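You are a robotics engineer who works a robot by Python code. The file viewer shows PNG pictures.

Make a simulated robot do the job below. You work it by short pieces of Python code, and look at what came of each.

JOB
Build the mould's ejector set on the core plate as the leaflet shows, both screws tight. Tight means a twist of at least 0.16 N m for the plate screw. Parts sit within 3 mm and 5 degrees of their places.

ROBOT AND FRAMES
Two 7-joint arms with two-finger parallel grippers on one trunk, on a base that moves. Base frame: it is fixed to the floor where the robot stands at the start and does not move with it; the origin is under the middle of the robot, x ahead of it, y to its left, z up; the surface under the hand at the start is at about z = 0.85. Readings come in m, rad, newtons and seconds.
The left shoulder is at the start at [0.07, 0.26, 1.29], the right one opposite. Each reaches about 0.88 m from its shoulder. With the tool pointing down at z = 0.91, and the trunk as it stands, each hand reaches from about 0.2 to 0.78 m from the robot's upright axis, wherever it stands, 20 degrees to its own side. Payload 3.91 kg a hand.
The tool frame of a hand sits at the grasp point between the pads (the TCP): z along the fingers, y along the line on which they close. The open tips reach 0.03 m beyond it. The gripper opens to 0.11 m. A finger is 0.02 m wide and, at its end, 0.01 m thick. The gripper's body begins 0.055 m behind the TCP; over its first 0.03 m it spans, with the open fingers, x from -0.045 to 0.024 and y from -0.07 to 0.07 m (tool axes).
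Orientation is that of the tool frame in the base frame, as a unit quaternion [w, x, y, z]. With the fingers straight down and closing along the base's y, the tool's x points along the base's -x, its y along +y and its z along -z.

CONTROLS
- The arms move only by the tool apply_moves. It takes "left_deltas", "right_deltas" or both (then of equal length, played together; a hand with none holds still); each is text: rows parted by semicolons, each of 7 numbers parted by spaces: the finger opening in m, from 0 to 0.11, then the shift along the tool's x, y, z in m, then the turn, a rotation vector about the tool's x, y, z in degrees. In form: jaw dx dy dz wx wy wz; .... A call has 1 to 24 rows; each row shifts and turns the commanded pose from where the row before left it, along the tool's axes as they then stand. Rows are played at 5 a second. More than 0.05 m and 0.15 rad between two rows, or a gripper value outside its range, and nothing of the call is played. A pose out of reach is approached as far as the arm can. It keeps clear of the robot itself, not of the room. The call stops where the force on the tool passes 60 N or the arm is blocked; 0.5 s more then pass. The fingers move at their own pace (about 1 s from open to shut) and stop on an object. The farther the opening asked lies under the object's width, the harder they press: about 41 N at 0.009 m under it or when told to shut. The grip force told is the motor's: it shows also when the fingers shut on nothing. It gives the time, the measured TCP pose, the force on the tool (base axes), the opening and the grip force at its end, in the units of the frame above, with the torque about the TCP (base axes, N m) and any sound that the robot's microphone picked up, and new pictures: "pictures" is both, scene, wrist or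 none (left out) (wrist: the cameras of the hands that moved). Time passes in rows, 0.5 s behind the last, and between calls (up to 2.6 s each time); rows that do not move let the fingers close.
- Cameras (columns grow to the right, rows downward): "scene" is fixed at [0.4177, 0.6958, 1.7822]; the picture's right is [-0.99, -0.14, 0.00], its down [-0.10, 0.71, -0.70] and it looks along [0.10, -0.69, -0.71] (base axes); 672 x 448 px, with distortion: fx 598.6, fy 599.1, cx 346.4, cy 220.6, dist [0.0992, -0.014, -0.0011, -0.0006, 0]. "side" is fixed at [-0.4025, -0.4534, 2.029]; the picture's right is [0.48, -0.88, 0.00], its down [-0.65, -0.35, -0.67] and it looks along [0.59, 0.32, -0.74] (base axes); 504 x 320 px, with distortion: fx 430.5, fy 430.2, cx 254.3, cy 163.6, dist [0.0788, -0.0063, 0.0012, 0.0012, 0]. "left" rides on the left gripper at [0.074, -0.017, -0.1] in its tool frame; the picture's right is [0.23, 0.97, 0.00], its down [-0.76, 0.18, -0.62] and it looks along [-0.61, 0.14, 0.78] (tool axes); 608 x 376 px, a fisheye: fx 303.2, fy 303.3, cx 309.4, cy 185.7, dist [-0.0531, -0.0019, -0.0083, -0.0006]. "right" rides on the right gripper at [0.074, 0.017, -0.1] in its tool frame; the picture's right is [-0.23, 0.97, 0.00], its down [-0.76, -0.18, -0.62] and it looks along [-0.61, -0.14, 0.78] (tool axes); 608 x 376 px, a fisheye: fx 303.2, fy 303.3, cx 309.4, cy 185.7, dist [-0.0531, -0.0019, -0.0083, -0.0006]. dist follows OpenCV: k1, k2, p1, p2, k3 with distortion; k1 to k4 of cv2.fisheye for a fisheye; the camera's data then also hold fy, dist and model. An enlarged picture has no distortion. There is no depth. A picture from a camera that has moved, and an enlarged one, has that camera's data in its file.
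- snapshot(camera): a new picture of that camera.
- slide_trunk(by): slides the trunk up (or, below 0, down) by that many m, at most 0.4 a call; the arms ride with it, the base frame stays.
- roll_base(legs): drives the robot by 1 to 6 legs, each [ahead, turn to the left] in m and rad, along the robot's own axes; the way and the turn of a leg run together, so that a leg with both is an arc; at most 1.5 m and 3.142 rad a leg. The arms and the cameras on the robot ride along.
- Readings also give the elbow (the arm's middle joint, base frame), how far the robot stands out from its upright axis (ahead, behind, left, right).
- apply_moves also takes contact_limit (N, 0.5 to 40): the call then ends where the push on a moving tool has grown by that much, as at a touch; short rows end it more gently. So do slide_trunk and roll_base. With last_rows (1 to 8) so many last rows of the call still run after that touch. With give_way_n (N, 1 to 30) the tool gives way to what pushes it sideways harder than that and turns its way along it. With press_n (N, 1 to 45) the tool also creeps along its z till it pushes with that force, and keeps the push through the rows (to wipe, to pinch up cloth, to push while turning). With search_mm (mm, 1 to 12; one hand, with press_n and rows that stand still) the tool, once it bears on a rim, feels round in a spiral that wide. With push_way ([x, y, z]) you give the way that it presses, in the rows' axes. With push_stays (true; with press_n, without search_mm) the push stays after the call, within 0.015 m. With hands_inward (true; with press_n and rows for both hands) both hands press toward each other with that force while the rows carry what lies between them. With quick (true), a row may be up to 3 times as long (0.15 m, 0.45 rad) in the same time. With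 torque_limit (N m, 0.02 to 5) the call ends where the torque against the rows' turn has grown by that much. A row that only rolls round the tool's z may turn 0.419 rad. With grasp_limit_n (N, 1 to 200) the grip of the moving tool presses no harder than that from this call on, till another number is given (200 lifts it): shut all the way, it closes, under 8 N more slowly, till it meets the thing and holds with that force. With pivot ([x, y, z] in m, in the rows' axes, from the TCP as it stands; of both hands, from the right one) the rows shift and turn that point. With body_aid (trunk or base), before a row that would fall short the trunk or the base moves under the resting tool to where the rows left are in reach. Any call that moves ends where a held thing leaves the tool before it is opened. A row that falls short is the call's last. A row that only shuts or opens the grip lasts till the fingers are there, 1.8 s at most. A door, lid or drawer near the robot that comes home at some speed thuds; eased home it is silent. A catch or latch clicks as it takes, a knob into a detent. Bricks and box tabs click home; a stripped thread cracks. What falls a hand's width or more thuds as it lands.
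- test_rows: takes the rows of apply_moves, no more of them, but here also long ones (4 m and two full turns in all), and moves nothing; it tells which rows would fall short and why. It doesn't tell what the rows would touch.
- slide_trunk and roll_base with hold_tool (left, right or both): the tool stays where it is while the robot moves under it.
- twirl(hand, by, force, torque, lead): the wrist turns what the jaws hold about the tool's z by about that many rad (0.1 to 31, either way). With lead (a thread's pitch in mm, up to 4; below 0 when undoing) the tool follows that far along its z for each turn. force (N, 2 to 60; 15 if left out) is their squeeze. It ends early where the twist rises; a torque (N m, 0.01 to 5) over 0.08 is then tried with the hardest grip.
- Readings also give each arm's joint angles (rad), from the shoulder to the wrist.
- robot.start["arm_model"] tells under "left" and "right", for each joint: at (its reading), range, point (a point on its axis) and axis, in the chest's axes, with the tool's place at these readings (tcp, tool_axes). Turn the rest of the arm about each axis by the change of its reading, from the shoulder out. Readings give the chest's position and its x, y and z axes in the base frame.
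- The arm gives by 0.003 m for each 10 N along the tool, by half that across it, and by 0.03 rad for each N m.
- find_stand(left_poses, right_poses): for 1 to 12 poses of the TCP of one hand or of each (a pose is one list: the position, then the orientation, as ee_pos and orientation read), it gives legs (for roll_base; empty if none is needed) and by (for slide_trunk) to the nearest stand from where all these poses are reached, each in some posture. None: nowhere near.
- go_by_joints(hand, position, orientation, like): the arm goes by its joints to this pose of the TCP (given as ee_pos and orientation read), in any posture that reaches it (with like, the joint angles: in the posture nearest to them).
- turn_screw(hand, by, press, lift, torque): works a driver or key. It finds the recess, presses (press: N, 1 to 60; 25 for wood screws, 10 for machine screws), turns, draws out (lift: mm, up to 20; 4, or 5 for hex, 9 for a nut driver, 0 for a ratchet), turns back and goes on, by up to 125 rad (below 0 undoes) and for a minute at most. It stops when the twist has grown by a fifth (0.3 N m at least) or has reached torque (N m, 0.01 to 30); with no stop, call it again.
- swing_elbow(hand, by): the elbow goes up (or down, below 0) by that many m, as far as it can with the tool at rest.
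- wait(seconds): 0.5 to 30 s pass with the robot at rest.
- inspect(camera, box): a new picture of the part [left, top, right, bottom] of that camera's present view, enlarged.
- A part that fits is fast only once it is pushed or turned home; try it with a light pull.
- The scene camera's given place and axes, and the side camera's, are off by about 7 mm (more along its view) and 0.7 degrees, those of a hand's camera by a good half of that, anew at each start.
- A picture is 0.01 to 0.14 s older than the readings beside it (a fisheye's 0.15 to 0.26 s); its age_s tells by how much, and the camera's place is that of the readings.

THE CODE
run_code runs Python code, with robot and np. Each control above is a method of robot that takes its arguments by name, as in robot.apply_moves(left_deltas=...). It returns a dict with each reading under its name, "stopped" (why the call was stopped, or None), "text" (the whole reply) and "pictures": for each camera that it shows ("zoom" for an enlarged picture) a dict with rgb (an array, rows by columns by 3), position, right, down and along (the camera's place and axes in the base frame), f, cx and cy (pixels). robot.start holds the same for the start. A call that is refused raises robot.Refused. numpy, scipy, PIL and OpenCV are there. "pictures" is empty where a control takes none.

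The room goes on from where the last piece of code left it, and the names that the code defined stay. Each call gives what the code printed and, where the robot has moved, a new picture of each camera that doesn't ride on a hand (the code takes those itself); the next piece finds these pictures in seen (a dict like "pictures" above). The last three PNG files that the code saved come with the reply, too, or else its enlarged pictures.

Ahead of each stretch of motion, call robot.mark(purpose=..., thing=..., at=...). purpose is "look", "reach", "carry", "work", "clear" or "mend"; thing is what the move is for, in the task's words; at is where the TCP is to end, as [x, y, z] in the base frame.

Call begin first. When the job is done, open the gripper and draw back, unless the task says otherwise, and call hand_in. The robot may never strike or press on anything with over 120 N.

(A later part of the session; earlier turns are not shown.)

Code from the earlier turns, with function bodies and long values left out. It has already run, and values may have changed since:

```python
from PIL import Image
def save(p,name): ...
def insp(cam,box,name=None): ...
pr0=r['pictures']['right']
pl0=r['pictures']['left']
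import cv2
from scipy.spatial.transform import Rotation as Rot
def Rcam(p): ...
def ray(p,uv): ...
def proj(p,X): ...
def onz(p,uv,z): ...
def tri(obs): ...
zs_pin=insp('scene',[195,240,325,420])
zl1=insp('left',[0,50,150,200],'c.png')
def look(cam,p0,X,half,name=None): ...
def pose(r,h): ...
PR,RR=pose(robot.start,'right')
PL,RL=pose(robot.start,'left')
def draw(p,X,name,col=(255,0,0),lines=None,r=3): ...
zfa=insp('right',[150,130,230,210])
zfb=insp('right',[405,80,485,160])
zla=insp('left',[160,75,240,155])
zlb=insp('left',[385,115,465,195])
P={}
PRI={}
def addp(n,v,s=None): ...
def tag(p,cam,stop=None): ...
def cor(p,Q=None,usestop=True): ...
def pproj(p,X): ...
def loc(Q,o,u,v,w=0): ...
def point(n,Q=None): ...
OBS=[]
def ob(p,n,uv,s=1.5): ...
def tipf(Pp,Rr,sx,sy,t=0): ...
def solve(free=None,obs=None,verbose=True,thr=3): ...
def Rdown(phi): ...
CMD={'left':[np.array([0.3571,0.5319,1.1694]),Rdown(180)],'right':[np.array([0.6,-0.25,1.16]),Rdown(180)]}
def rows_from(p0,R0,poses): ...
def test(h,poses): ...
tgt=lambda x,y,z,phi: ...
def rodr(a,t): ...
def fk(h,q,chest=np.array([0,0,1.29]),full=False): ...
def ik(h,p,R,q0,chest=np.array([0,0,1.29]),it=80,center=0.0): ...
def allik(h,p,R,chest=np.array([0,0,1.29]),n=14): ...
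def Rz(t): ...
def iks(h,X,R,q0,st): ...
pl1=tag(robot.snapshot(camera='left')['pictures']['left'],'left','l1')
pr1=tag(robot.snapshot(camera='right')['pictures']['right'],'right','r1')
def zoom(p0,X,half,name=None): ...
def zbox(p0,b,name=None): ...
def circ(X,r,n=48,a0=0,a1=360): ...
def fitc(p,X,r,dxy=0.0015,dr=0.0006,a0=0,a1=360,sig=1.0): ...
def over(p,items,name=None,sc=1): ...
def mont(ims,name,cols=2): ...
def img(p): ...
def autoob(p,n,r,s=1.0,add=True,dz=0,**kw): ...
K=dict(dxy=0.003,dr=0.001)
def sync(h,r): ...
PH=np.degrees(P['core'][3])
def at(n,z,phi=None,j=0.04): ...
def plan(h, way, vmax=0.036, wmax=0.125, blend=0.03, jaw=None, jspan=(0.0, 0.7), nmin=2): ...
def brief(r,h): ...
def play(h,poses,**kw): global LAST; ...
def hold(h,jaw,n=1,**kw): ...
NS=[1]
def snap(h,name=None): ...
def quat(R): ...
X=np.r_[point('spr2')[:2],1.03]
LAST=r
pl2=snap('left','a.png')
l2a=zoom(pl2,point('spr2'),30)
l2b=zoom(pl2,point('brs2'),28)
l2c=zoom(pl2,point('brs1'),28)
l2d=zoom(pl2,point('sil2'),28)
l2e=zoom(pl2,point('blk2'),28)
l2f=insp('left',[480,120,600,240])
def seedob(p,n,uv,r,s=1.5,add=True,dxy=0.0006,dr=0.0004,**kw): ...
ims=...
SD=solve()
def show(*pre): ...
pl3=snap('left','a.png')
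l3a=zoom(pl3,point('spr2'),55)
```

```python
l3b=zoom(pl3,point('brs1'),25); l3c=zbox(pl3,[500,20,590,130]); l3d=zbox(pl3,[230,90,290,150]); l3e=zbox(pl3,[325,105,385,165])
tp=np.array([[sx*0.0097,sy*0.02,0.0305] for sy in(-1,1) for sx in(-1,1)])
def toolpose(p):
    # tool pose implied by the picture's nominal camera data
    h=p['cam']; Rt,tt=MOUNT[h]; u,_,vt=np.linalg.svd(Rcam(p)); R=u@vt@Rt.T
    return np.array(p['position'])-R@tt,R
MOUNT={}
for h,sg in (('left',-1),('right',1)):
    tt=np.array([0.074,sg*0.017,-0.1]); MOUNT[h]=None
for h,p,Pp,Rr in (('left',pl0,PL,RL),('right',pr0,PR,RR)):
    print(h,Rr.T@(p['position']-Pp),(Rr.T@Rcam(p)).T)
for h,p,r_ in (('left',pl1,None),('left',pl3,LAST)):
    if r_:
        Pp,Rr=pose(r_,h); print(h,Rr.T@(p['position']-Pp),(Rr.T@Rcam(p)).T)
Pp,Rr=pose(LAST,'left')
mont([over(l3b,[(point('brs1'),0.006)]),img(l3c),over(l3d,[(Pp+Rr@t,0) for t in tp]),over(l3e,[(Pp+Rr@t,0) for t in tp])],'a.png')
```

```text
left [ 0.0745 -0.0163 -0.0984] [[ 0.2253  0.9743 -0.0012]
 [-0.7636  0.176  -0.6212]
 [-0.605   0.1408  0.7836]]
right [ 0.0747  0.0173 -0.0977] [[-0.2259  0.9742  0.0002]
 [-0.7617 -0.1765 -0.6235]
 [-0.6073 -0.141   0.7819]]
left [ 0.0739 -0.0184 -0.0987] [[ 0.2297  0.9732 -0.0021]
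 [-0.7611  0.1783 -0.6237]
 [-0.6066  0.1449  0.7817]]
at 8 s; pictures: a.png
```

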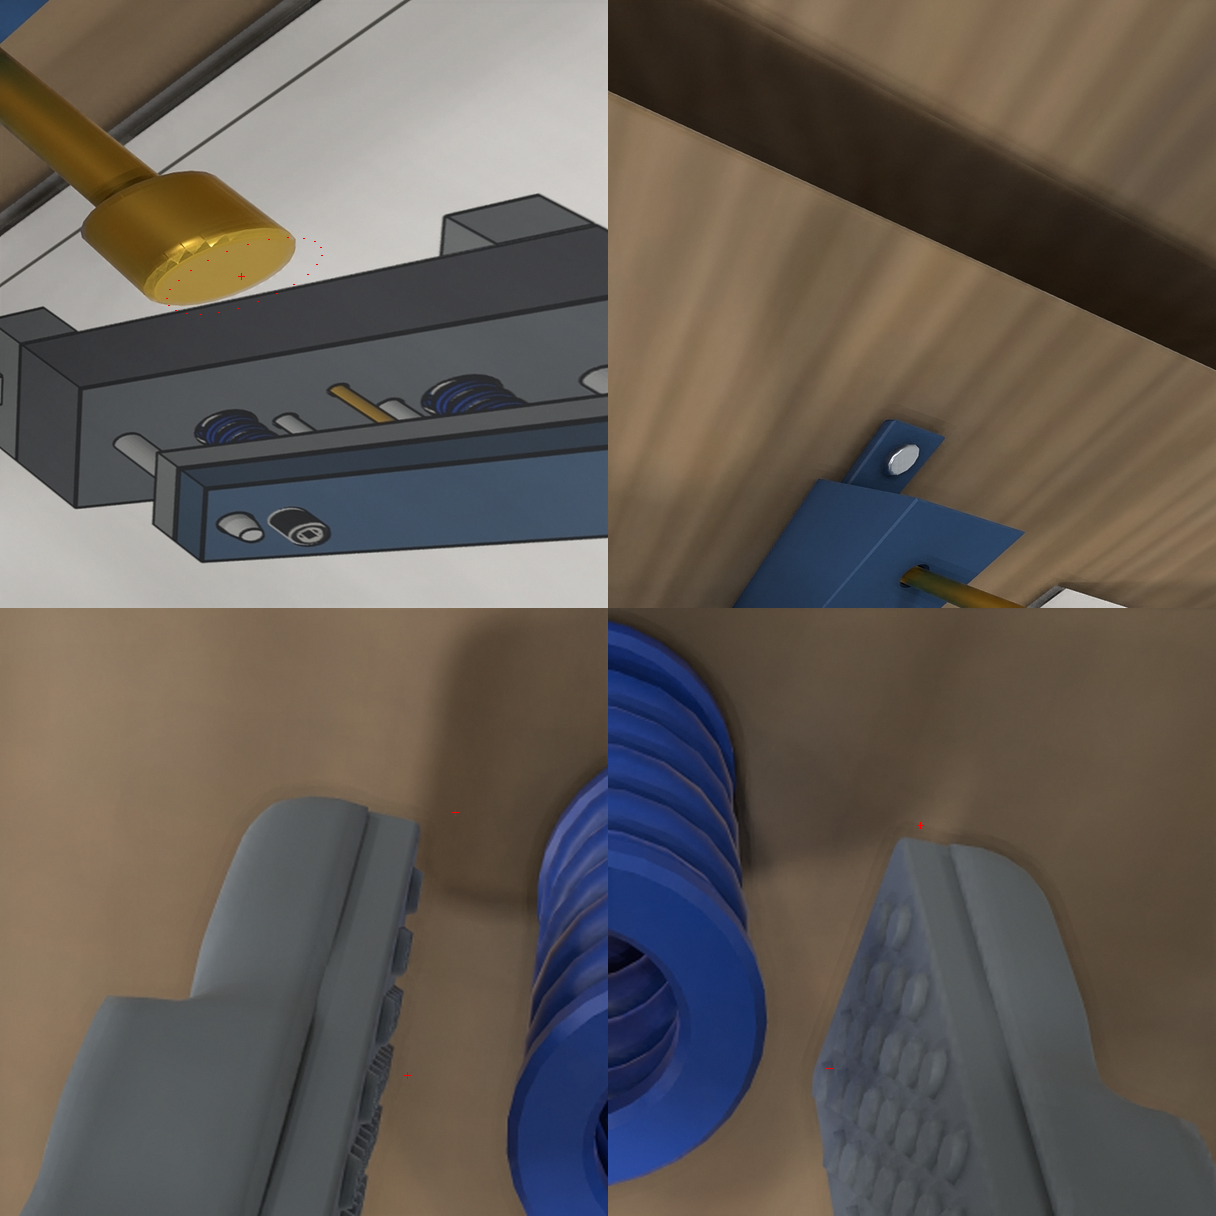

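```python
X2=np.r_[0.5663,0.2135,1.03]; X2=X.copy()
for nm,p,Pp,Rr in (('l0',pl0,np.array([0.3571,0.5319,1.1694]),Rdown(180)),('l2',pl2,X2,Rdown(PH)),('l3',pl3,*CMD['left']),('r0',pr0,np.array([0.6,-0.25,1.16]),Rdown(180))):
    print(nm,Rr.T@(p['position']-Pp),(Rr.T@Rcam(p)).T.ravel())
r=robot.snapshot(camera='left'); print(r['text']); print(r['pictures']['left']['position'],pl3['position'])
print(LAST['text'])
p,R=fk('left',np.array(LAST['left_joint angles'])-0,np.zeros(3)); C=np.array(LAST['chest axes']).T
print(C@p+LAST['chest position'], Rot.from_matrix(C@R@CMD['left'][1].T).as_rotvec())
```

```text
l0 [ 0.074  -0.0164 -0.0983] [ 0.2253  0.9743 -0.0007 -0.7624  0.176  -0.6227 -0.6066  0.1408  0.7824]
l2 [ 0.0743 -0.0171 -0.0997] [ 0.2256  0.9741 -0.0029 -0.7607  0.1744 -0.6252 -0.6085  0.1433  0.7805]
l3 [ 0.0743 -0.0178 -0.1001] [ 0.2255  0.9742  0.0007 -0.7616  0.1767 -0.6235 -0.6076  0.14    0.7818]
r0 [ 0.074   0.0186 -0.0978] [-0.2278  0.9737  0.0002 -0.7613 -0.178  -0.6235 -0.607  -0.1422  0.7819]
taken
[0.5718 0.2892 0.9981] [0.5718 0.2892 0.9981]
time: 8.1
left_ee_pos: [0.5664, 0.2133, 0.8994]
left_orientation: [-0.001, 0.808, 0.589, -0.001]
left_force: [-0.4, 0.4, 0.2]
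left_moment: [0.0, 0.02, 0.02]
left_opening: 0.0399
left_finger_force: 0.1
left_joint angles: [1.602, 0.82, -2.133, 1.962, -1.059, -0.176, 1.03]
left_elbow: [0.521, 0.4131, 1.2826]
right_ee_pos: [0.5792, -0.3963, 1.1594]
right_orientation: [-0.001, 0.123, 0.992, 0.0]
right_force: [0.7, 0.5, 0.1]
right_moment: [0.01, 0.04, -0.01]
right_opening: 0.11
right_finger_force: 0.1
right_joint angles: [2.011, 0.408, -1.969, 1.358, -1.452, 0.438, 2.466]
right_elbow: [0.3518, -0.4783, 1.4318]
left joints allow a turn about the tool's z of: [4.014, -1.92]
trunk travel left (down, up): [-0.8, 0.14]
robot x, y, heading: [0.0575, -0.0101, -0.252]
stands out: [0.654, 0.284, 0.599, 0.465]
chest position: [0.0581, -0.0082, 1.2893]
chest axes: [[0.9694, -0.2454, -0.0002], [0.2454, 0.9694, -0.0001], [0.0002, 0.0001, 1.0]]
[0.5657 0.2122 0.8976] [ 0.0006  0.0012 -0.0006]
at 8 s; pictures: none, as the robot has not moved
```

```python
def orth(M): u,_,vt=np.linalg.svd(M); return u@vt
MOUNT={'left':(orth(np.array([[0.2264,0.974,0],[-0.7615,0.177,-0.6235],[-0.6073,0.1412,0.7818]]).T),np.array([0.074,-0.017,-0.0995])),
       'right':(orth(np.array([[-0.2264,0.974,0],[-0.7615,-0.177,-0.6235],[-0.6073,-0.1412,0.7818]]).T),np.array([0.074,0.017,-0.0995]))}
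def mix(l,w):
    w=np.array(w,float)/sum(w); return sum(a*x[0] for a,x in zip(w,l)), orth(sum(a*x[1] for a,x in zip(w,l)))
def settool(p,T):
    Rt,tt=MOUNT[p['cam']]; p['tool']=T; p['position']=T[0]+T[1]@tt; p['right'],p['down'],p['along']=(T[1]@Rt).T
T={'l0':mix([(np.array([0.3571,0.5319,1.1694]),Rdown(180)),toolpose(pl0),(PL,RL)],[2,1,1]),
   'r0':mix([(np.array([0.6,-0.25,1.16]),Rdown(180)),toolpose(pr0),(PR,RR)],[2,1,1]),
   'l1':mix([toolpose(pl1),(np.array([0.5351,0.4226,1.1694]),Rdown(180-14.25))],[1,1]),
   'r1':mix([toolpose(pr1),(np.array([0.5787,-0.3960,1.1598]),Rdown(180-14.2))],[1,2]),
   'l2':mix([(X2,Rdown(PH)),toolpose(pl2),(np.array([0.5672,0.2138,1.0305]),Rdown(PH))],[2,1,1]),
   'l3':mix([CMD['left'],toolpose(pl3),pose(LAST,'left')],[2,1,1])}
allp=[pl0,pr0,pl1,pr1,pl2,pl3,l3a,l3b,l3c,l3d,l3e]+[o[0] for o in OBS]
for p in allp:
    if p['cam'] in('left','right'):
        k=p.get('stop') or p['cam'][0]+'0'; settool(p,T[k])
for k in T: PRI['st_'+k]=(np.zeros(6),np.array([0.0005]*3+[0.0012]*3))
OBS[:]=[o for o in OBS if not(callable(o[1]) and o[0]['cam'] in('left','right'))]
def tipob(p,sx,sy,half,uv,s=4):
    q=dict(p); q['stop']=None; Tp=p['tool']
    OBS.append((q,(lambda Q:Tp[0]+Tp[1]@np.array([sx*Q['tipx'][0],sy*(half+Q['tipy'][0]-0.055),Q['tipz'][0]])),np.array(uv,float),s))
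tipob(zfa,-1,-1,.055,(508,341)); tipob(zfa,1,-1,.055,(406,153)); tipob(zfb,-1,1,.055,(100,425)); tipob(zfb,1,1,.055,(100,215))
tipob(zla,-1,-1,.055,(366,420)); tipob(zla,1,-1,.055,(365,207)); tipob(zlb,-1,1,.055,(111,408)); tipob(zlb,1,1,.055,(209,224))
tipob(l3d,1,-1,.02,(420,822-608)); tipob(l3e,1,1,.02,(901-608,837-608)); tipob(l3e,-1,1,.02,(811-608,1085-608))
c=seedob(l3a,'spr2',(286,307),0.0122,s=3,dr=0.0002); c2=seedob(l3b,'brs1',(220,266),0.006,s=2.5)
ob(l3c,'rackscrew',(904-608,459),1.5); ob(zs_pin,'rackscrew',(213,406),1)
P['pt_rackscrew']=np.array([0.715,0.275,0.86])
SD=solve(); show('cam_','core','pt_s','pt_b','pt_rack','st_','tip','grey','blue')
NN={'left':4,'right':2}
def snap(h,name=None,w=2):
    NS[0]+=1; p=tag(robot.snapshot(camera=h)['pictures'][h],h,h[0]+str(NS[0]))
    p['raw']=toolpose(p); settool(p,mix([CMD[h],p['raw'],pose(LAST,h)],[w,1,1])); PRI['st_'+p['stop']]=(np.zeros(6),np.array([0.0005]*3+[0.0012]*3))
    if name: save(p,name)
    return p
def zbox(p0,b,name=None):
    p=tag(insp(p0['cam'],b,name),p0['cam'],p0.get('stop'))
    if 'tool' in p0: settool(p,p0['tool'])
    return p
def zoom(p0,X,half,name=None):
    cam=p0['cam']; uv=proj(cor(p0),X)[0]; H,W=p0['rgb'].shape[:2]
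    asp=W/H if cam in('scene','side') else 1
    b=[uv[0]-half*asp,uv[1]-half,uv[0]+half*asp,uv[1]+half]
    return zbox(p0,[int(round(np.clip(b[0],0,W-10))),int(round(np.clip(b[1],0,H-10))),int(round(np.clip(b[2],10,W))),int(round(np.clip(b[3],10,H)))],name)
Tt=pl3['tool']; q=dict(l3a); q['stop']=None
d=ray(cor(q),(286,307))[0]; o=cor(q)['position']; Xs=o+d*(point('spr2')[2]-o[2])/d[2]; print('spring top in tool',Tt[1].T@(Xs-Tt[0]))
```

```text
spr2 d(mm) [-0.8   0.38] r 12.08 uv [285.3 310.7]
brs1 d(mm) [-2.98  1.54] r 5.9 uv [217.7 267.3]
cost 43.28378452815577 n 167
cam_scene [-0.0016 -0.0001 -0.0123 -0.0135  0.0009  0.0072] [0.0027 0.0025 0.0018 0.002  0.0023 0.0017]
cam_side [-0.0019 -0.0004  0.0116 -0.0025  0.0006  0.0093] [0.0038 0.0042 0.0019 0.0028 0.0025 0.0015]
cam_left [-0.0004  0.0044 -0.0028 -0.0071 -0.0015 -0.0026] [0.0003 0.0007 0.001  0.0022 0.0015 0.0013]
cam_right [-0.0002  0.0015  0.0027 -0.0056  0.0001  0.0096] [0.0004 0.0007 0.001  0.0028 0.0019 0.0014]
core [ 0.4666 -0.1099  0.9043  1.262 ] [0.0005 0.0005 0.0012 0.0027]
grey [ 0.3494 -0.3977  0.8771  1.2627] [0.0008 0.0007 0.0013 0.0021]
blue [ 0.4541 -0.4307  0.8788  1.2648] [0.0008 0.0007 0.0013 0.0021]
tipz [0.0303] [0.001]
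tipx [0.0098] [0.0001]
tipy [0.0555] [0.0002]
st_r0 [-0.0001  0.0003 -0.0006  0.0003 -0.0003  0.0005] [0.0004 0.0004 0.0005 0.0011 0.001  0.001 ]
st_l0 [ 0.0001 -0.0001  0.      0.0002  0.0002  0.0005] [0.0005 0.0005 0.0005 0.0012 0.001  0.0011]
pt_spr1 [ 0.6987 -0.0465  0.8849] [0.0006 0.0007 0.0013]
pt_spr2 [0.5666 0.2135 0.8842] [0.0004 0.0005 0.0013]
pt_blk1 [0.6416 0.0437 0.939 ] [0.0005 0.0007 0.0013]
pt_blk2 [0.6535 0.0821 0.9391] [0.0005 0.0007 0.0013]
pt_sil1 [0.666  0.1202 0.939 ] [0.0006 0.0007 0.0013]
pt_sil2 [0.6781 0.158  0.9387] [0.0005 0.0006 0.0013]
pt_brs1 [0.6905 0.196  0.9382] [0.0005 0.0005 0.0012]
pt_brs2 [0.7028 0.2344 0.9382] [0.0006 0.0005 0.0013]
pt_scr1 [ 0.6029 -0.441   0.907 ] [0.001  0.0009 0.0017]
pt_scr2 [ 0.5898 -0.4844  0.9068] [0.0009 0.0008 0.0017]
st_l1 [-0.0006  0.     -0.     -0.0003 -0.001   0.0006] [0.0005 0.0004 0.0005 0.0011 0.0011 0.001 ]
st_r1 [ 0.0002  0.0003  0.0004 -0.0011  0.0003  0.0001] [0.0004 0.0005 0.0005 0.0012 0.001  0.001 ]
st_l2 [-0.0004 -0.0007  0.0001  0.0006 -0.0003 -0.001 ] [0.0004 0.0004 0.0004 0.0012 0.0011 0.0012]
st_l3 [ 0.0002  0.     -0.0003 -0.      0.0003  0.0001] [0.0004 0.0004 0.0004 0.0012 0.0012 0.0011]
pt_rackscrew [0.7127 0.2652 0.8537] [0.0012 0.0007 0.0019]
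spring top in tool [0.0008 0.0001 0.0143]
at 8 s; pictures: none, as the robot has not moved
```

```python
r=hold('left',0.0,1,grasp_limit_n=20)
pl4=snap('left'); l4a=zbox(pl4,[255,85,365,195])
cb=point(('core','b',1)); s2=CMD['left'][0].copy()
robot.mark(purpose='carry',thing='spring',at=[float(cb[0]),float(cb[1]),0.948])
if 0.02<r['left_opening']<0.028:
    r=play('left',plan('left',[(np.r_[s2[:2],1.0],None,0.05),(np.r_[cb[:2]+0.25*(s2[:2]-cb[:2]),1.045],None,0.04),(np.r_[cb[:2],1.045],None,0.025),(np.r_[cb[:2],0.968],Rdown(PH))]))
    pl5=snap('left','b.png'); l5a=zbox(pl5,[245,60,375,190])
    mont([img(l4a),over(l5a,[(point(('core','b',1)),0.0135),(point(('core','c',1)),0.005),(point(('core','d',1)),0.004),(point(('core','d',-1)),0.004)])],'a.png')
```

```text
left t 9.5 pos [0.5668 0.2134 0.899 ] err mm [0.5 0.4 1. ] rot mrad [-4.   2.   0.1] F [0.0, -0.7, 0.4] M [0.0, 0.0, -0.04] open 0.0235 grip 20.4 stopped None
    ["left joints allow a turn about the tool's z of: [4.014, -1.92]"]
left t 12.9 pos [ 0.4817 -0.0692  0.9677] err mm [ 1.5 -2.2 -0.3] rot mrad [ 0.   0.  -2.7] F [0.5, 0.4, -0.3] M [-0.02, -0.01, 0.0] open 0.0235 grip 19.8 stopped None
    ["left joints allow a turn about the tool's z of: [4.887, -1.222]"]
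at 13 s; pictures: scene, side, b.png, a.png
```

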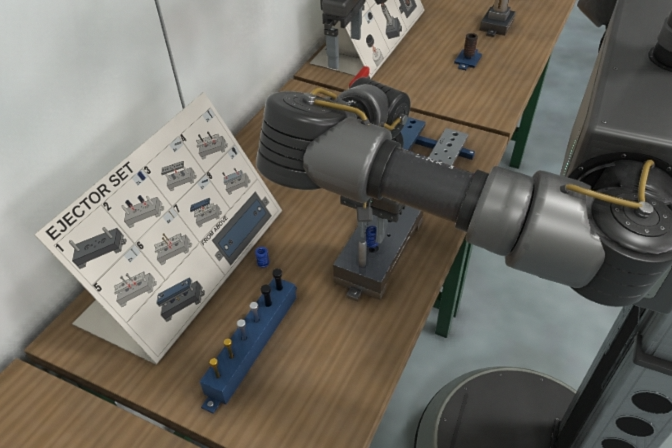

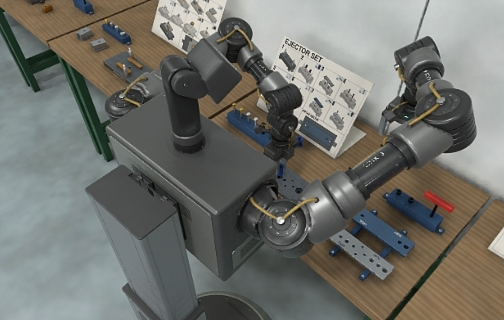

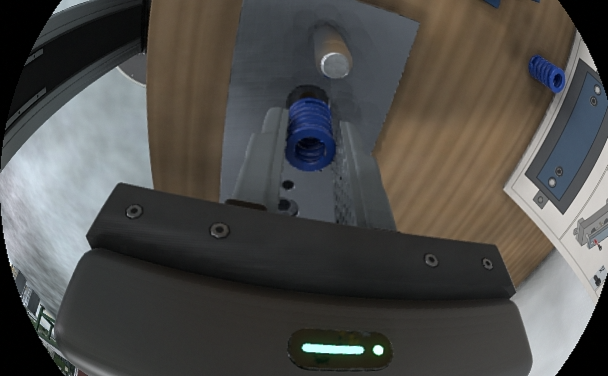

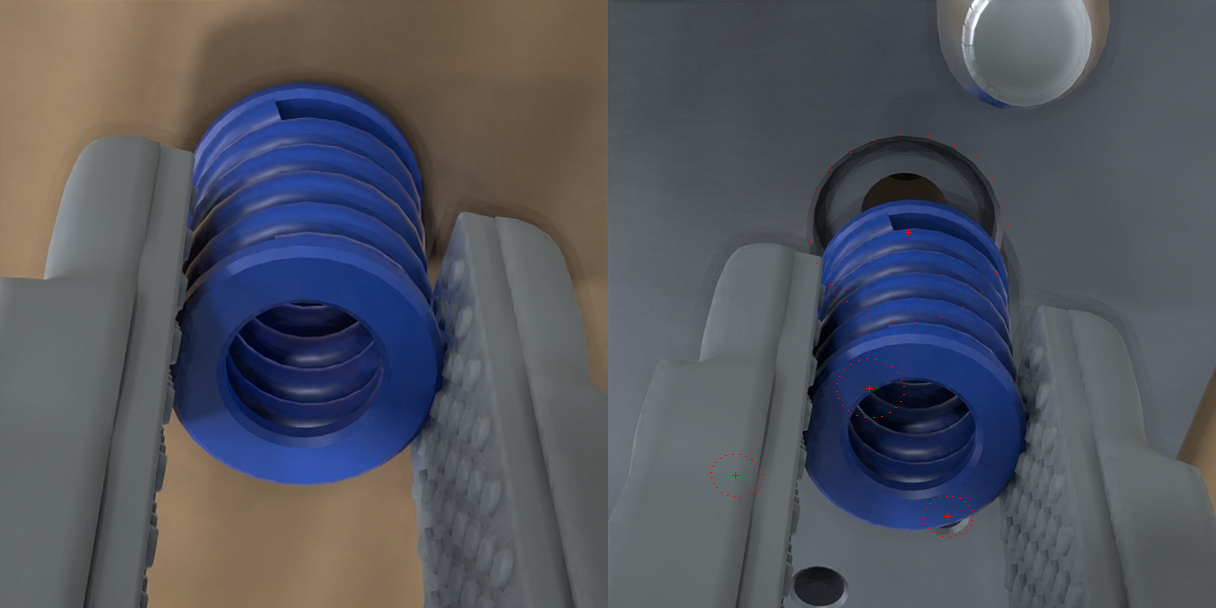

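```python
l5b=zbox(pl5,[300,20,370,90]); l5c=zbox(pl5,[270,165,320,215]); l5d=zoom(pl5,point('spr1'),25); l5e=zbox(pl5,[230,0,430,60])
addp('rg',0.0045,0.001)
i1=autoob(l5b,('core','g',1),0.0045,s=3,dxy=0.0015,dr=0.0006)
i2=autoob(l5c,('core','c',-1),0.0041,s=3,dxy=0.001,dr=0.0003,dz=-0.0008)
i3=autoob(l5d,'spr1',0.0124,s=2,dxy=0.002,dr=0.0003)
i4=autoob(l5a,('core','b',1),0.0136,s=1.5,dxy=0.001,dr=0.0002,a0=PH-85,a1=PH+85)
mont([over(l5b,[i1]),over(l5c,[i2]),over(l5d,[i3]),over(l5a,[i4]),over(l5e,[(point(('core','k',1,s)),0) for s in (1,-1)])],'a.png',3)
```

```text
('core', 'g', 1) d(mm) [-1.03 -0.09] r 4.95 sc 0.84
('core', 'c', -1) d(mm) [-0.09  0.6 ] r 4.23 sc 1.37
spr1 d(mm) [-2.04  0.2 ] r 12.75 sc 0.56
('core', 'b', 1) d(mm) [-0.53 -0.03] r 13.33 sc 0.96
at 13 s; pictures: a.png
```

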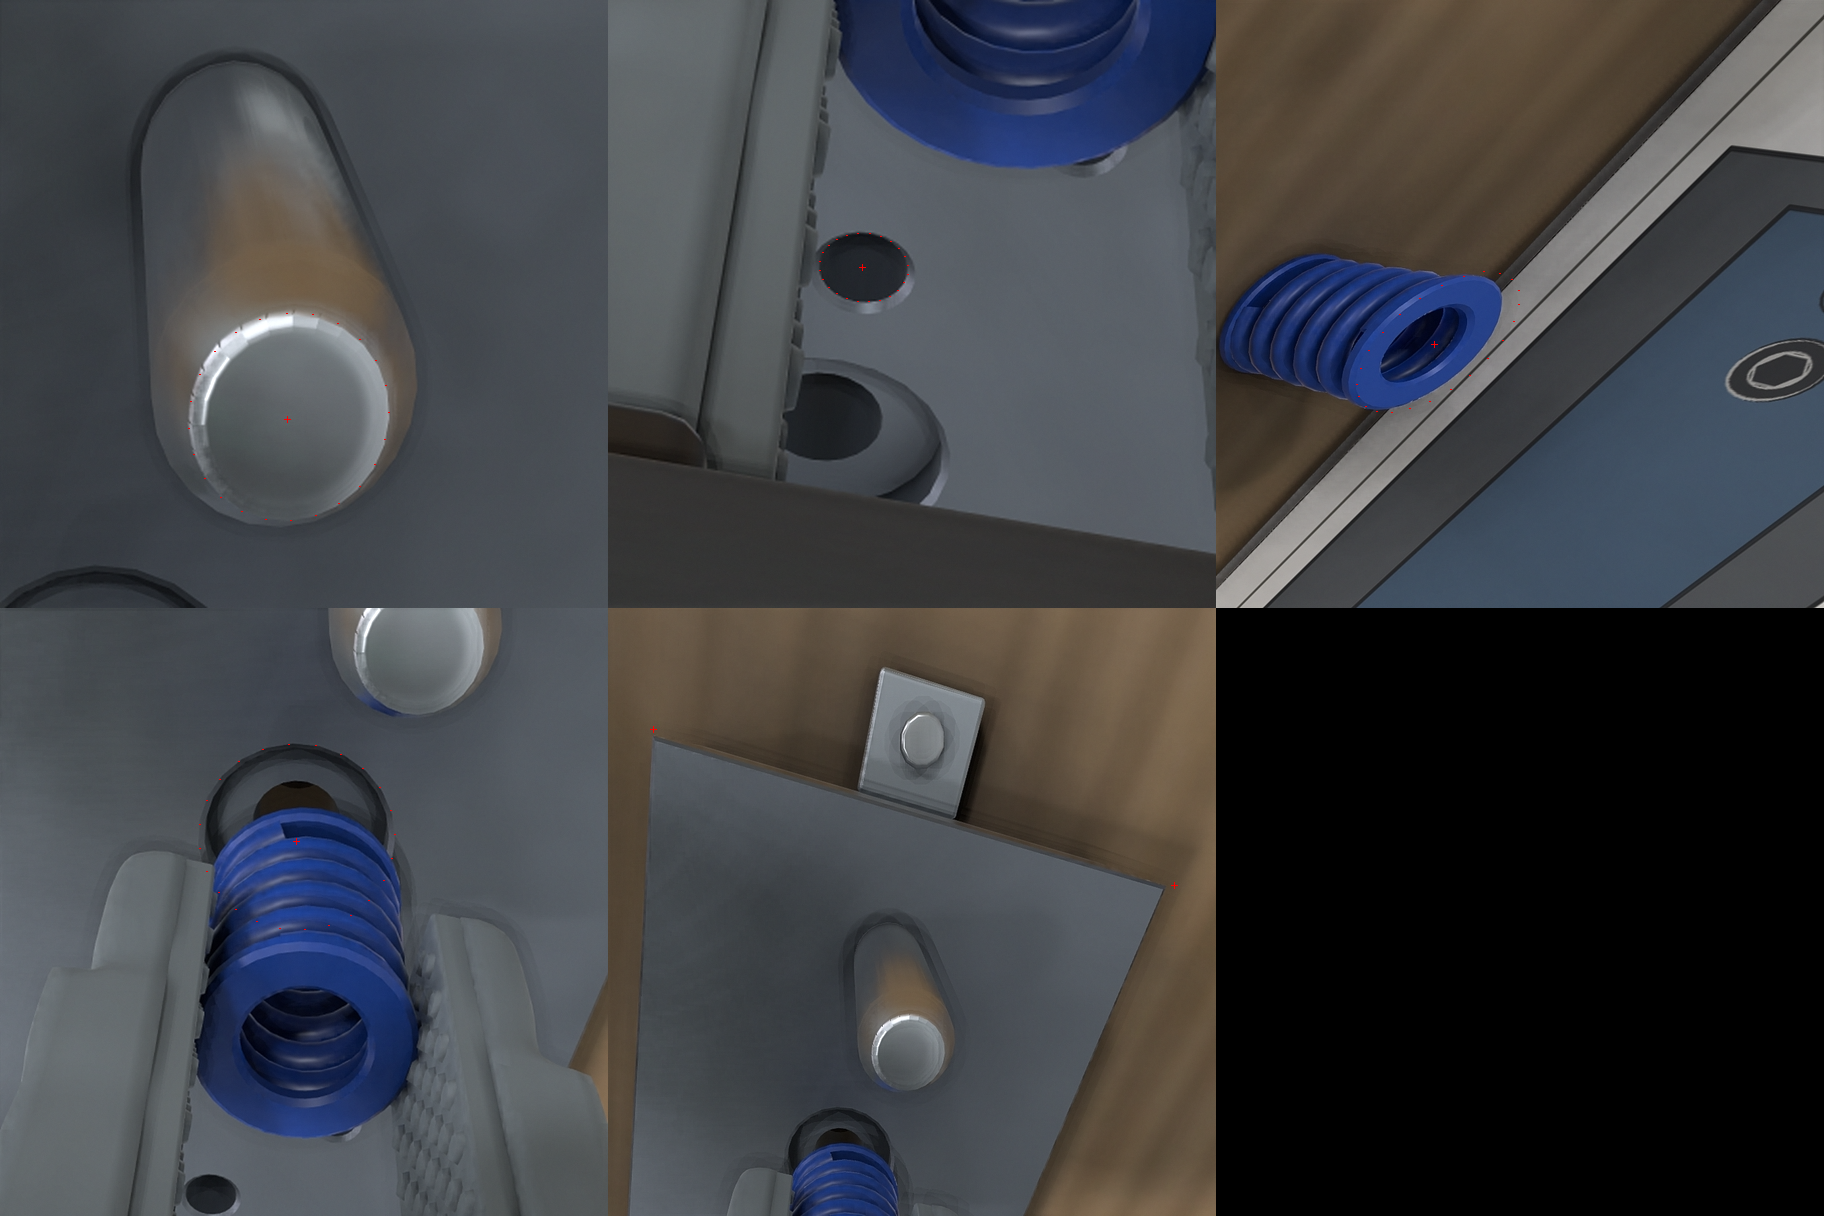

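```python
OBS[:]=[o for o in OBS if o[0] is not l5d]
seedob(l5d,'spr1',(209,342),0.0122,s=2)
ob(l5e,('core','k',1,1),(45,129),1.5); ob(l5e,('core','k',1,-1),(557,279),1.5)
SD=solve(); show('cam_l','core','pt_sp','st_l','hg','L','W')
def held(p,uv,r,ztool,a0=0,a1=360,dxy=0.001,dr=0.0003):
    # centre of a level circle on a held part, at ztool below the TCP; world frame of this stop
    Tt=truetool(p); z=Tt[0][2]-ztool; X=onz(cor(p),uv,z)[0]; C,rr,sc=fitc(p,X,r,dxy=dxy,dr=dr,a0=a0,a1=a1)
    print('held: tool',(1000*Tt[1].T@(C-Tt[0])).round(2),'r',round(rr*1000,2),'world',C); return C,rr
def truetool(p):
    q=cor(p); q0=cor(p,usestop=False); A=Rcam(q)@Rcam(q0).T
    return q['position']+A@(p['tool'][0]-q0['position']), A@p['tool'][1]
print(truetool(pl5)[0]-CMD['left'][0], truetool(pl3)[0])
zt=truetool(pl3)[0][2]-point('spr2')[2]; print(zt)
h1=held(l5a,(303,430),0.0125,zt+0.0006,a0=PH+90,a1=PH+270)
h2=held(l5a,(305,290),0.0125,zt+0.034,a0=PH-70,a1=PH+70,dxy=0.002)
over(l5a,[h1,h2,(point(('core','b',1)),0.0133,(0,255,0))],'a.png',2)
print(point(('core','b',1)))
```

```text
spr1 d(mm) [-4.45  0.32] r 12.17 uv [206.6 345.3]
cost 50.481023176170225 n 173
cam_left [-0.0005  0.0047 -0.0032 -0.0055 -0.0006 -0.0019] [0.0002 0.0007 0.001  0.0017 0.0013 0.0012]
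core [ 0.4664 -0.1102  0.9039  1.2646] [0.0004 0.0005 0.0011 0.002 ]
hg [0.0644] [0.0005]
L [0.1147] [0.0003]
W [0.0497] [0.0002]
Lp [0.1039] [0.0005]
Wp [0.0287] [0.0002]
st_l0 [ 0.0001 -0.0001  0.0001  0.0001  0.0003  0.0005] [0.0005 0.0005 0.0005 0.0012 0.001  0.0011]
pt_spr1 [ 0.6985 -0.0466  0.884 ] [0.0006 0.0006 0.0012]
pt_spr2 [0.5664 0.2136 0.8839] [0.0004 0.0005 0.0013]
st_l1 [-0.0007  0.0001  0.     -0.0005 -0.0007  0.0005] [0.0005 0.0004 0.0005 0.0011 0.001  0.001 ]
st_l2 [-0.0006 -0.0008  0.0004  0.0005 -0.0006 -0.0014] [0.0004 0.0004 0.0004 0.0011 0.0011 0.0013]
st_l3 [ 0.     -0.0002 -0.0001  0.0002  0.0001 -0.    ] [0.0004 0.0004 0.0004 0.0012 0.0012 0.0011]
st_l4 [-0.  0.  0.  0. -0. -0.] [0.0005 0.0005 0.0005 0.0012 0.0012 0.0012]
st_l5 [ 0.0003  0.0004 -0.0011  0.      0.0002  0.0006] [0.0004 0.0004 0.0006 0.0011 0.0011 0.0011]
[ 0.001  -0.0005  0.001 ] [0.5662 0.2135 0.8984]
0.014546157231452472
held: tool [-1.55  0.16 15.15] r 12.32 world [ 0.481  -0.0691  0.9538]
held: tool [-0.64 -0.05 48.55] r 12.38 world [ 0.481  -0.0681  0.9204]
[ 0.48   -0.0673  0.9039]
at 13 s; pictures: a.png
```

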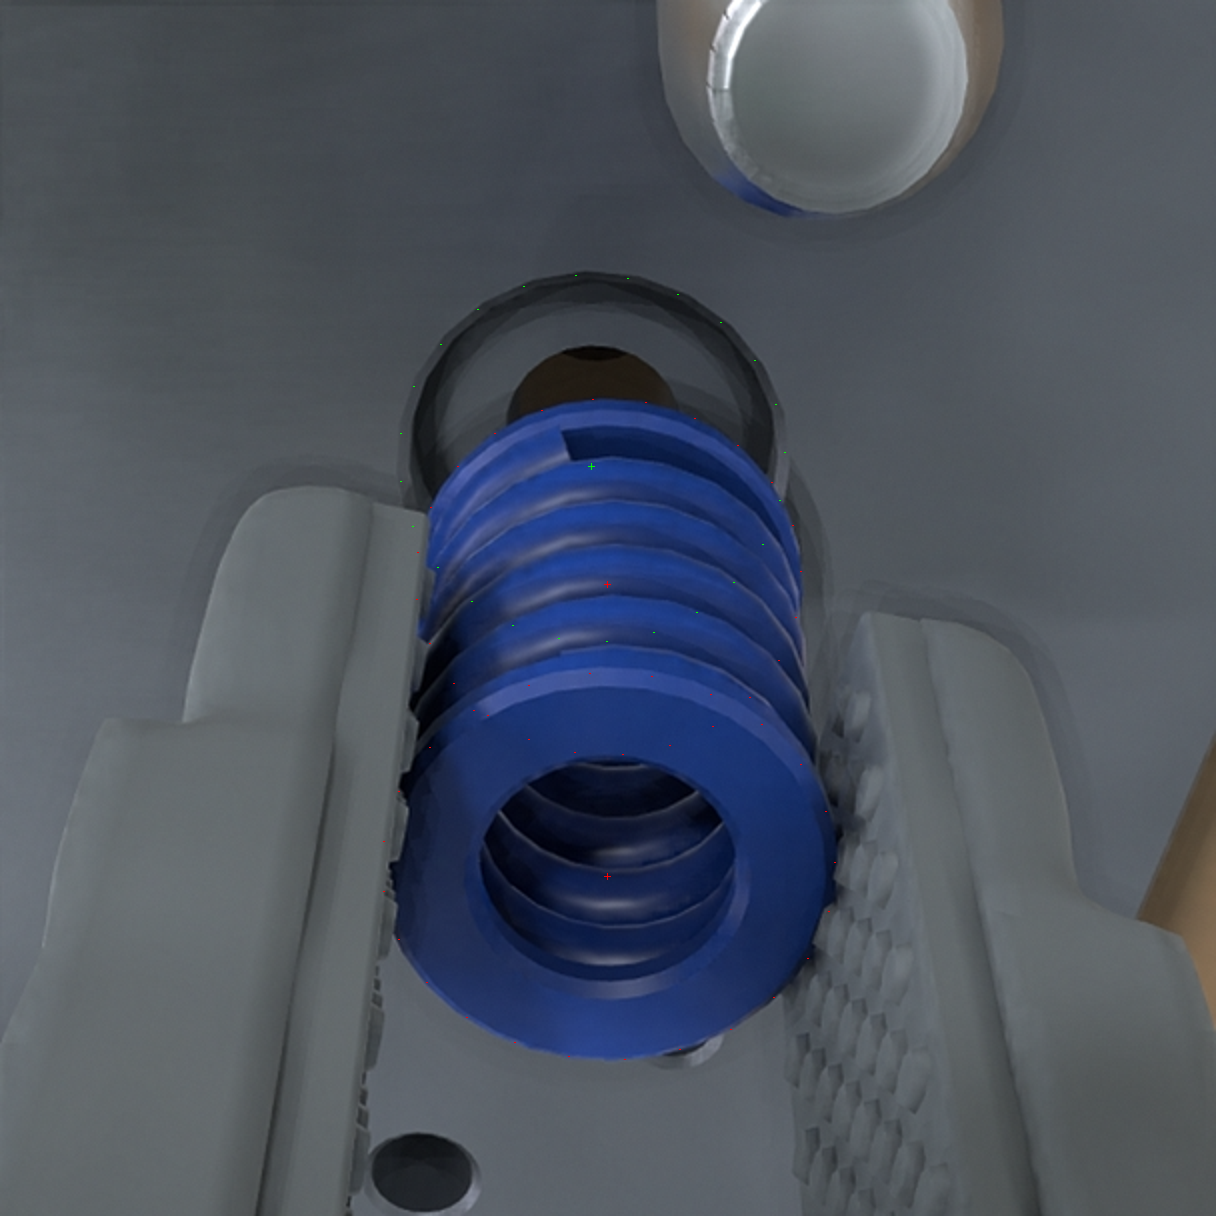

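```python
def nostop(p): q=dict(p); q['stop']=None; return q
def rewarp(p,to):
    K=lambda p:np.array([[p['f'],0,p['cx']],[0,p['f'],p['cy']],[0,0,1]])
    return cv2.warpPerspective(np.asarray(p['rgb']).astype(np.uint8),K(to)@np.linalg.inv(K(p)),(608,608))
A=np.asarray(l3a['rgb']).astype(np.uint8); Bm=rewarp(l3e,l3a); Cm=rewarp(l4a,l3a)
l5f=zbox(pl5,[245,60,375,190])
mont([Image.fromarray(cv2.addWeighted(A,0.5,Bm,0.5,0)),Image.fromarray(cv2.addWeighted(A,0.5,Cm,0.5,0)),Image.fromarray(cv2.addWeighted(rewarp(l5a,l3a),0.5,Cm,0.5,0)),Image.fromarray(cv2.addWeighted(np.asarray(l5a['rgb']).astype(np.uint8),0.5,np.asarray(l5f['rgb']).astype(np.uint8),0.5,0))],'a.png')
print(l3a['age_s'],l3e['age_s'],l4a['age_s'],l5a['age_s'],l5f['age_s'])
```

```text
0.193 0.193 0.193 0.192 0.192
at 13 s; pictures: a.png
```

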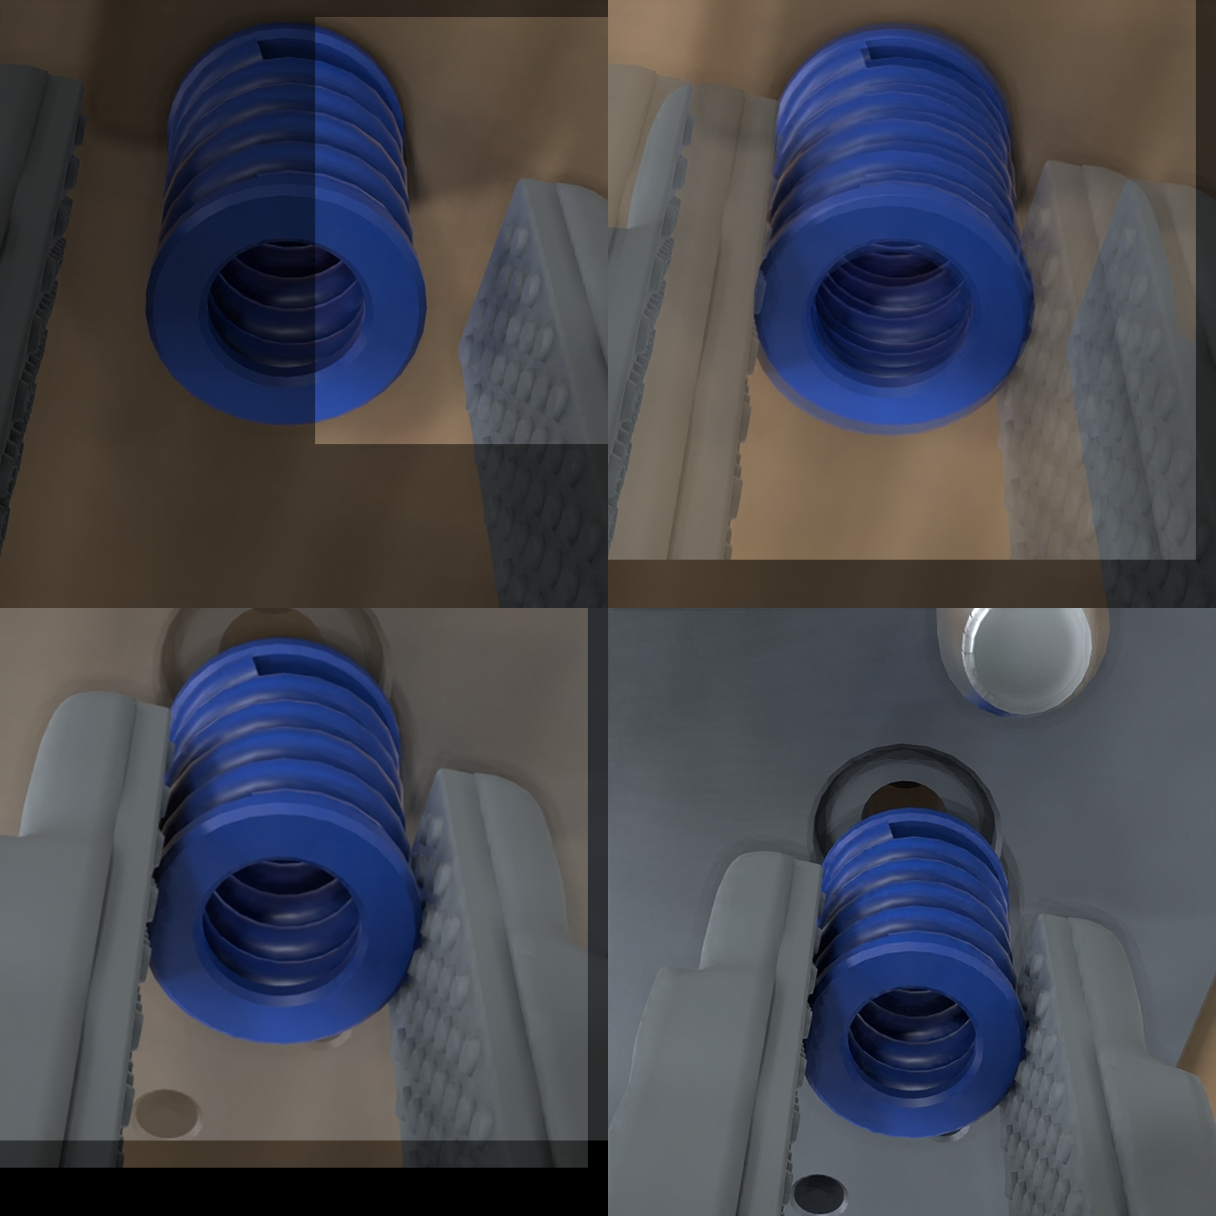

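```python
LAST=robot.wait(seconds=0.5); brief(LAST,'left')
pl6=snap('left'); l6a=zbox(pl6,[245,60,375,190]); l6b=zbox(pl6,[300,20,370,90]); l6c=zbox(pl6,[270,165,320,215]); l6d=zoom(pl6,point('spr1'),25); l6e=zbox(pl6,[230,0,430,60])
P['st_l6']=P['st_l5'].copy()
i1=autoob(l6b,('core','g',1),0.005,s=3,dxy=0.0015,dr=0.0002)
i2=autoob(l6c,('core','c',-1),0.0042,s=3,dxy=0.001,dr=0.0002,dz=-0.0008)
i3=autoob(l6d,'spr1',0.0122,s=2,dxy=0.002,dr=0.0002)
i4=autoob(l6a,('core','b',1),0.0134,s=1.5,dxy=0.001,dr=0.0002,a0=PH-85,a1=PH+85)
PRI['st_l3']=(np.zeros(6),np.array([0.001]*3+[0.0015]*3)); PRI['st_l5']=(np.zeros(6),np.array([0.001]*3+[0.0015]*3)); PRI['st_l2']=(np.zeros(6),np.array([0.001]*3+[0.0015]*3))
l4b=l4a
autoob(l4a,'spr2',0.0123,s=3,dz=-0.0006,a0=PH+90,a1=PH+270,dxy=0.002,dr=0.0001)
SD=solve(); show('cam_l','core','pt_sp','st_l')
print(truetool(pl6)[0]-CMD['left'][0],truetool(pl5)[0]-CMD['left'][0])
zt=truetool(pl4)[0][2]-point('spr2')[2]; print(zt)
h1=held(l6a,(303,436),0.0124,zt+0.0006,a0=PH+90,a1=PH+270)
h2=held(l6a,(305,290),0.0124,zt+0.0344,a0=PH-70,a1=PH+70,dxy=0.002)
print(point(('core','b',1)))
mont([over(l6b,[i1]),over(l6c,[i2]),over(l6d,[i3]),over(l6a,[i4,h1,h2]),Image.fromarray(cv2.addWeighted(np.asarray(l6b['rgb']).astype(np.uint8),0.5,np.asarray(l5b['rgb']).astype(np.uint8),0.5,0))],'a.png',3)
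```

```text
left t 13.4 pos [ 0.4819 -0.0688  0.9679] err mm [ 1.7 -1.8 -0.1] rot mrad [-1.2  1.6 -2.7] F [-0.1, -0.3, -0.1] M [0.01, -0.01, 0.0] open 0.0235 grip 19.9 stopped None
('core', 'g', 1) d(mm) [ 0.34 -1.03] r 5.17 sc 0.86
('core', 'c', -1) d(mm) [-0.94 -1.13] r 4.13 sc 0.36
spr1 d(mm) [ 2.   -0.71] r 12.5 sc 1.16
('core', 'b', 1) d(mm) [-0.09 -1.13] r 13.2 sc 0.91
spr2 d(mm) [-0.43 -1.82] r 12.35 sc 1.03
cost 52.15874353335681 n 178
cam_left [-0.0005  0.0046 -0.0034 -0.0062 -0.0008 -0.0021] [0.0002 0.0007 0.001  0.0016 0.0013 0.0012]
core [ 0.4662 -0.1103  0.9044  1.2628] [0.0004 0.0004 0.0011 0.002 ]
st_l0 [ 0.     -0.0001 -0.      0.0002 -0.      0.0004] [0.0005 0.0005 0.0005 0.0012 0.001  0.0011]
pt_spr1 [ 0.6981 -0.0466  0.8847] [0.0005 0.0006 0.0012]
pt_spr2 [0.5662 0.2134 0.8845] [0.0004 0.0005 0.0013]
st_l1 [-0.0008  0.     -0.     -0.0001 -0.0011  0.0003] [0.0006 0.0004 0.0005 0.0011 0.001  0.001 ]
st_l2 [-0.0009 -0.0006  0.0007 -0.0001 -0.0001 -0.0014] [0.0005 0.0005 0.0006 0.0014 0.0014 0.0014]
st_l3 [-0.0002  0.0002  0.0001 -0.0001 -0.0001 -0.0001] [0.0004 0.0005 0.0006 0.0015 0.0015 0.0014]
st_l4 [ 0.     -0.0007 -0.0001  0.0005  0.      0.    ] [0.0004 0.0005 0.0005 0.0012 0.0012 0.0012]
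st_l5 [ 0.0003  0.0011 -0.0017  0.0006 -0.0005  0.0009] [0.0004 0.0004 0.0005 0.0014 0.0012 0.0013]
st_l6 [ 0.0001 -0.0004 -0.0002 -0.0001  0.0007 -0.0001] [0.0004 0.0004 0.0004 0.0011 0.0011 0.0011]
[ 0.001  -0.0003 -0.0001] [ 0.0009 -0.0007  0.0018]
0.013401724358761635
held: tool [-0.9  -0.01 14.  ] r 12.18 world [ 0.4809 -0.0682  0.9538]
held: tool [-0.21 -0.16 47.8 ] r 12.3 world [ 0.481  -0.0675  0.92  ]
[ 0.4798 -0.0674  0.9044]
at 13 s; pictures: scene, side, a.png
```

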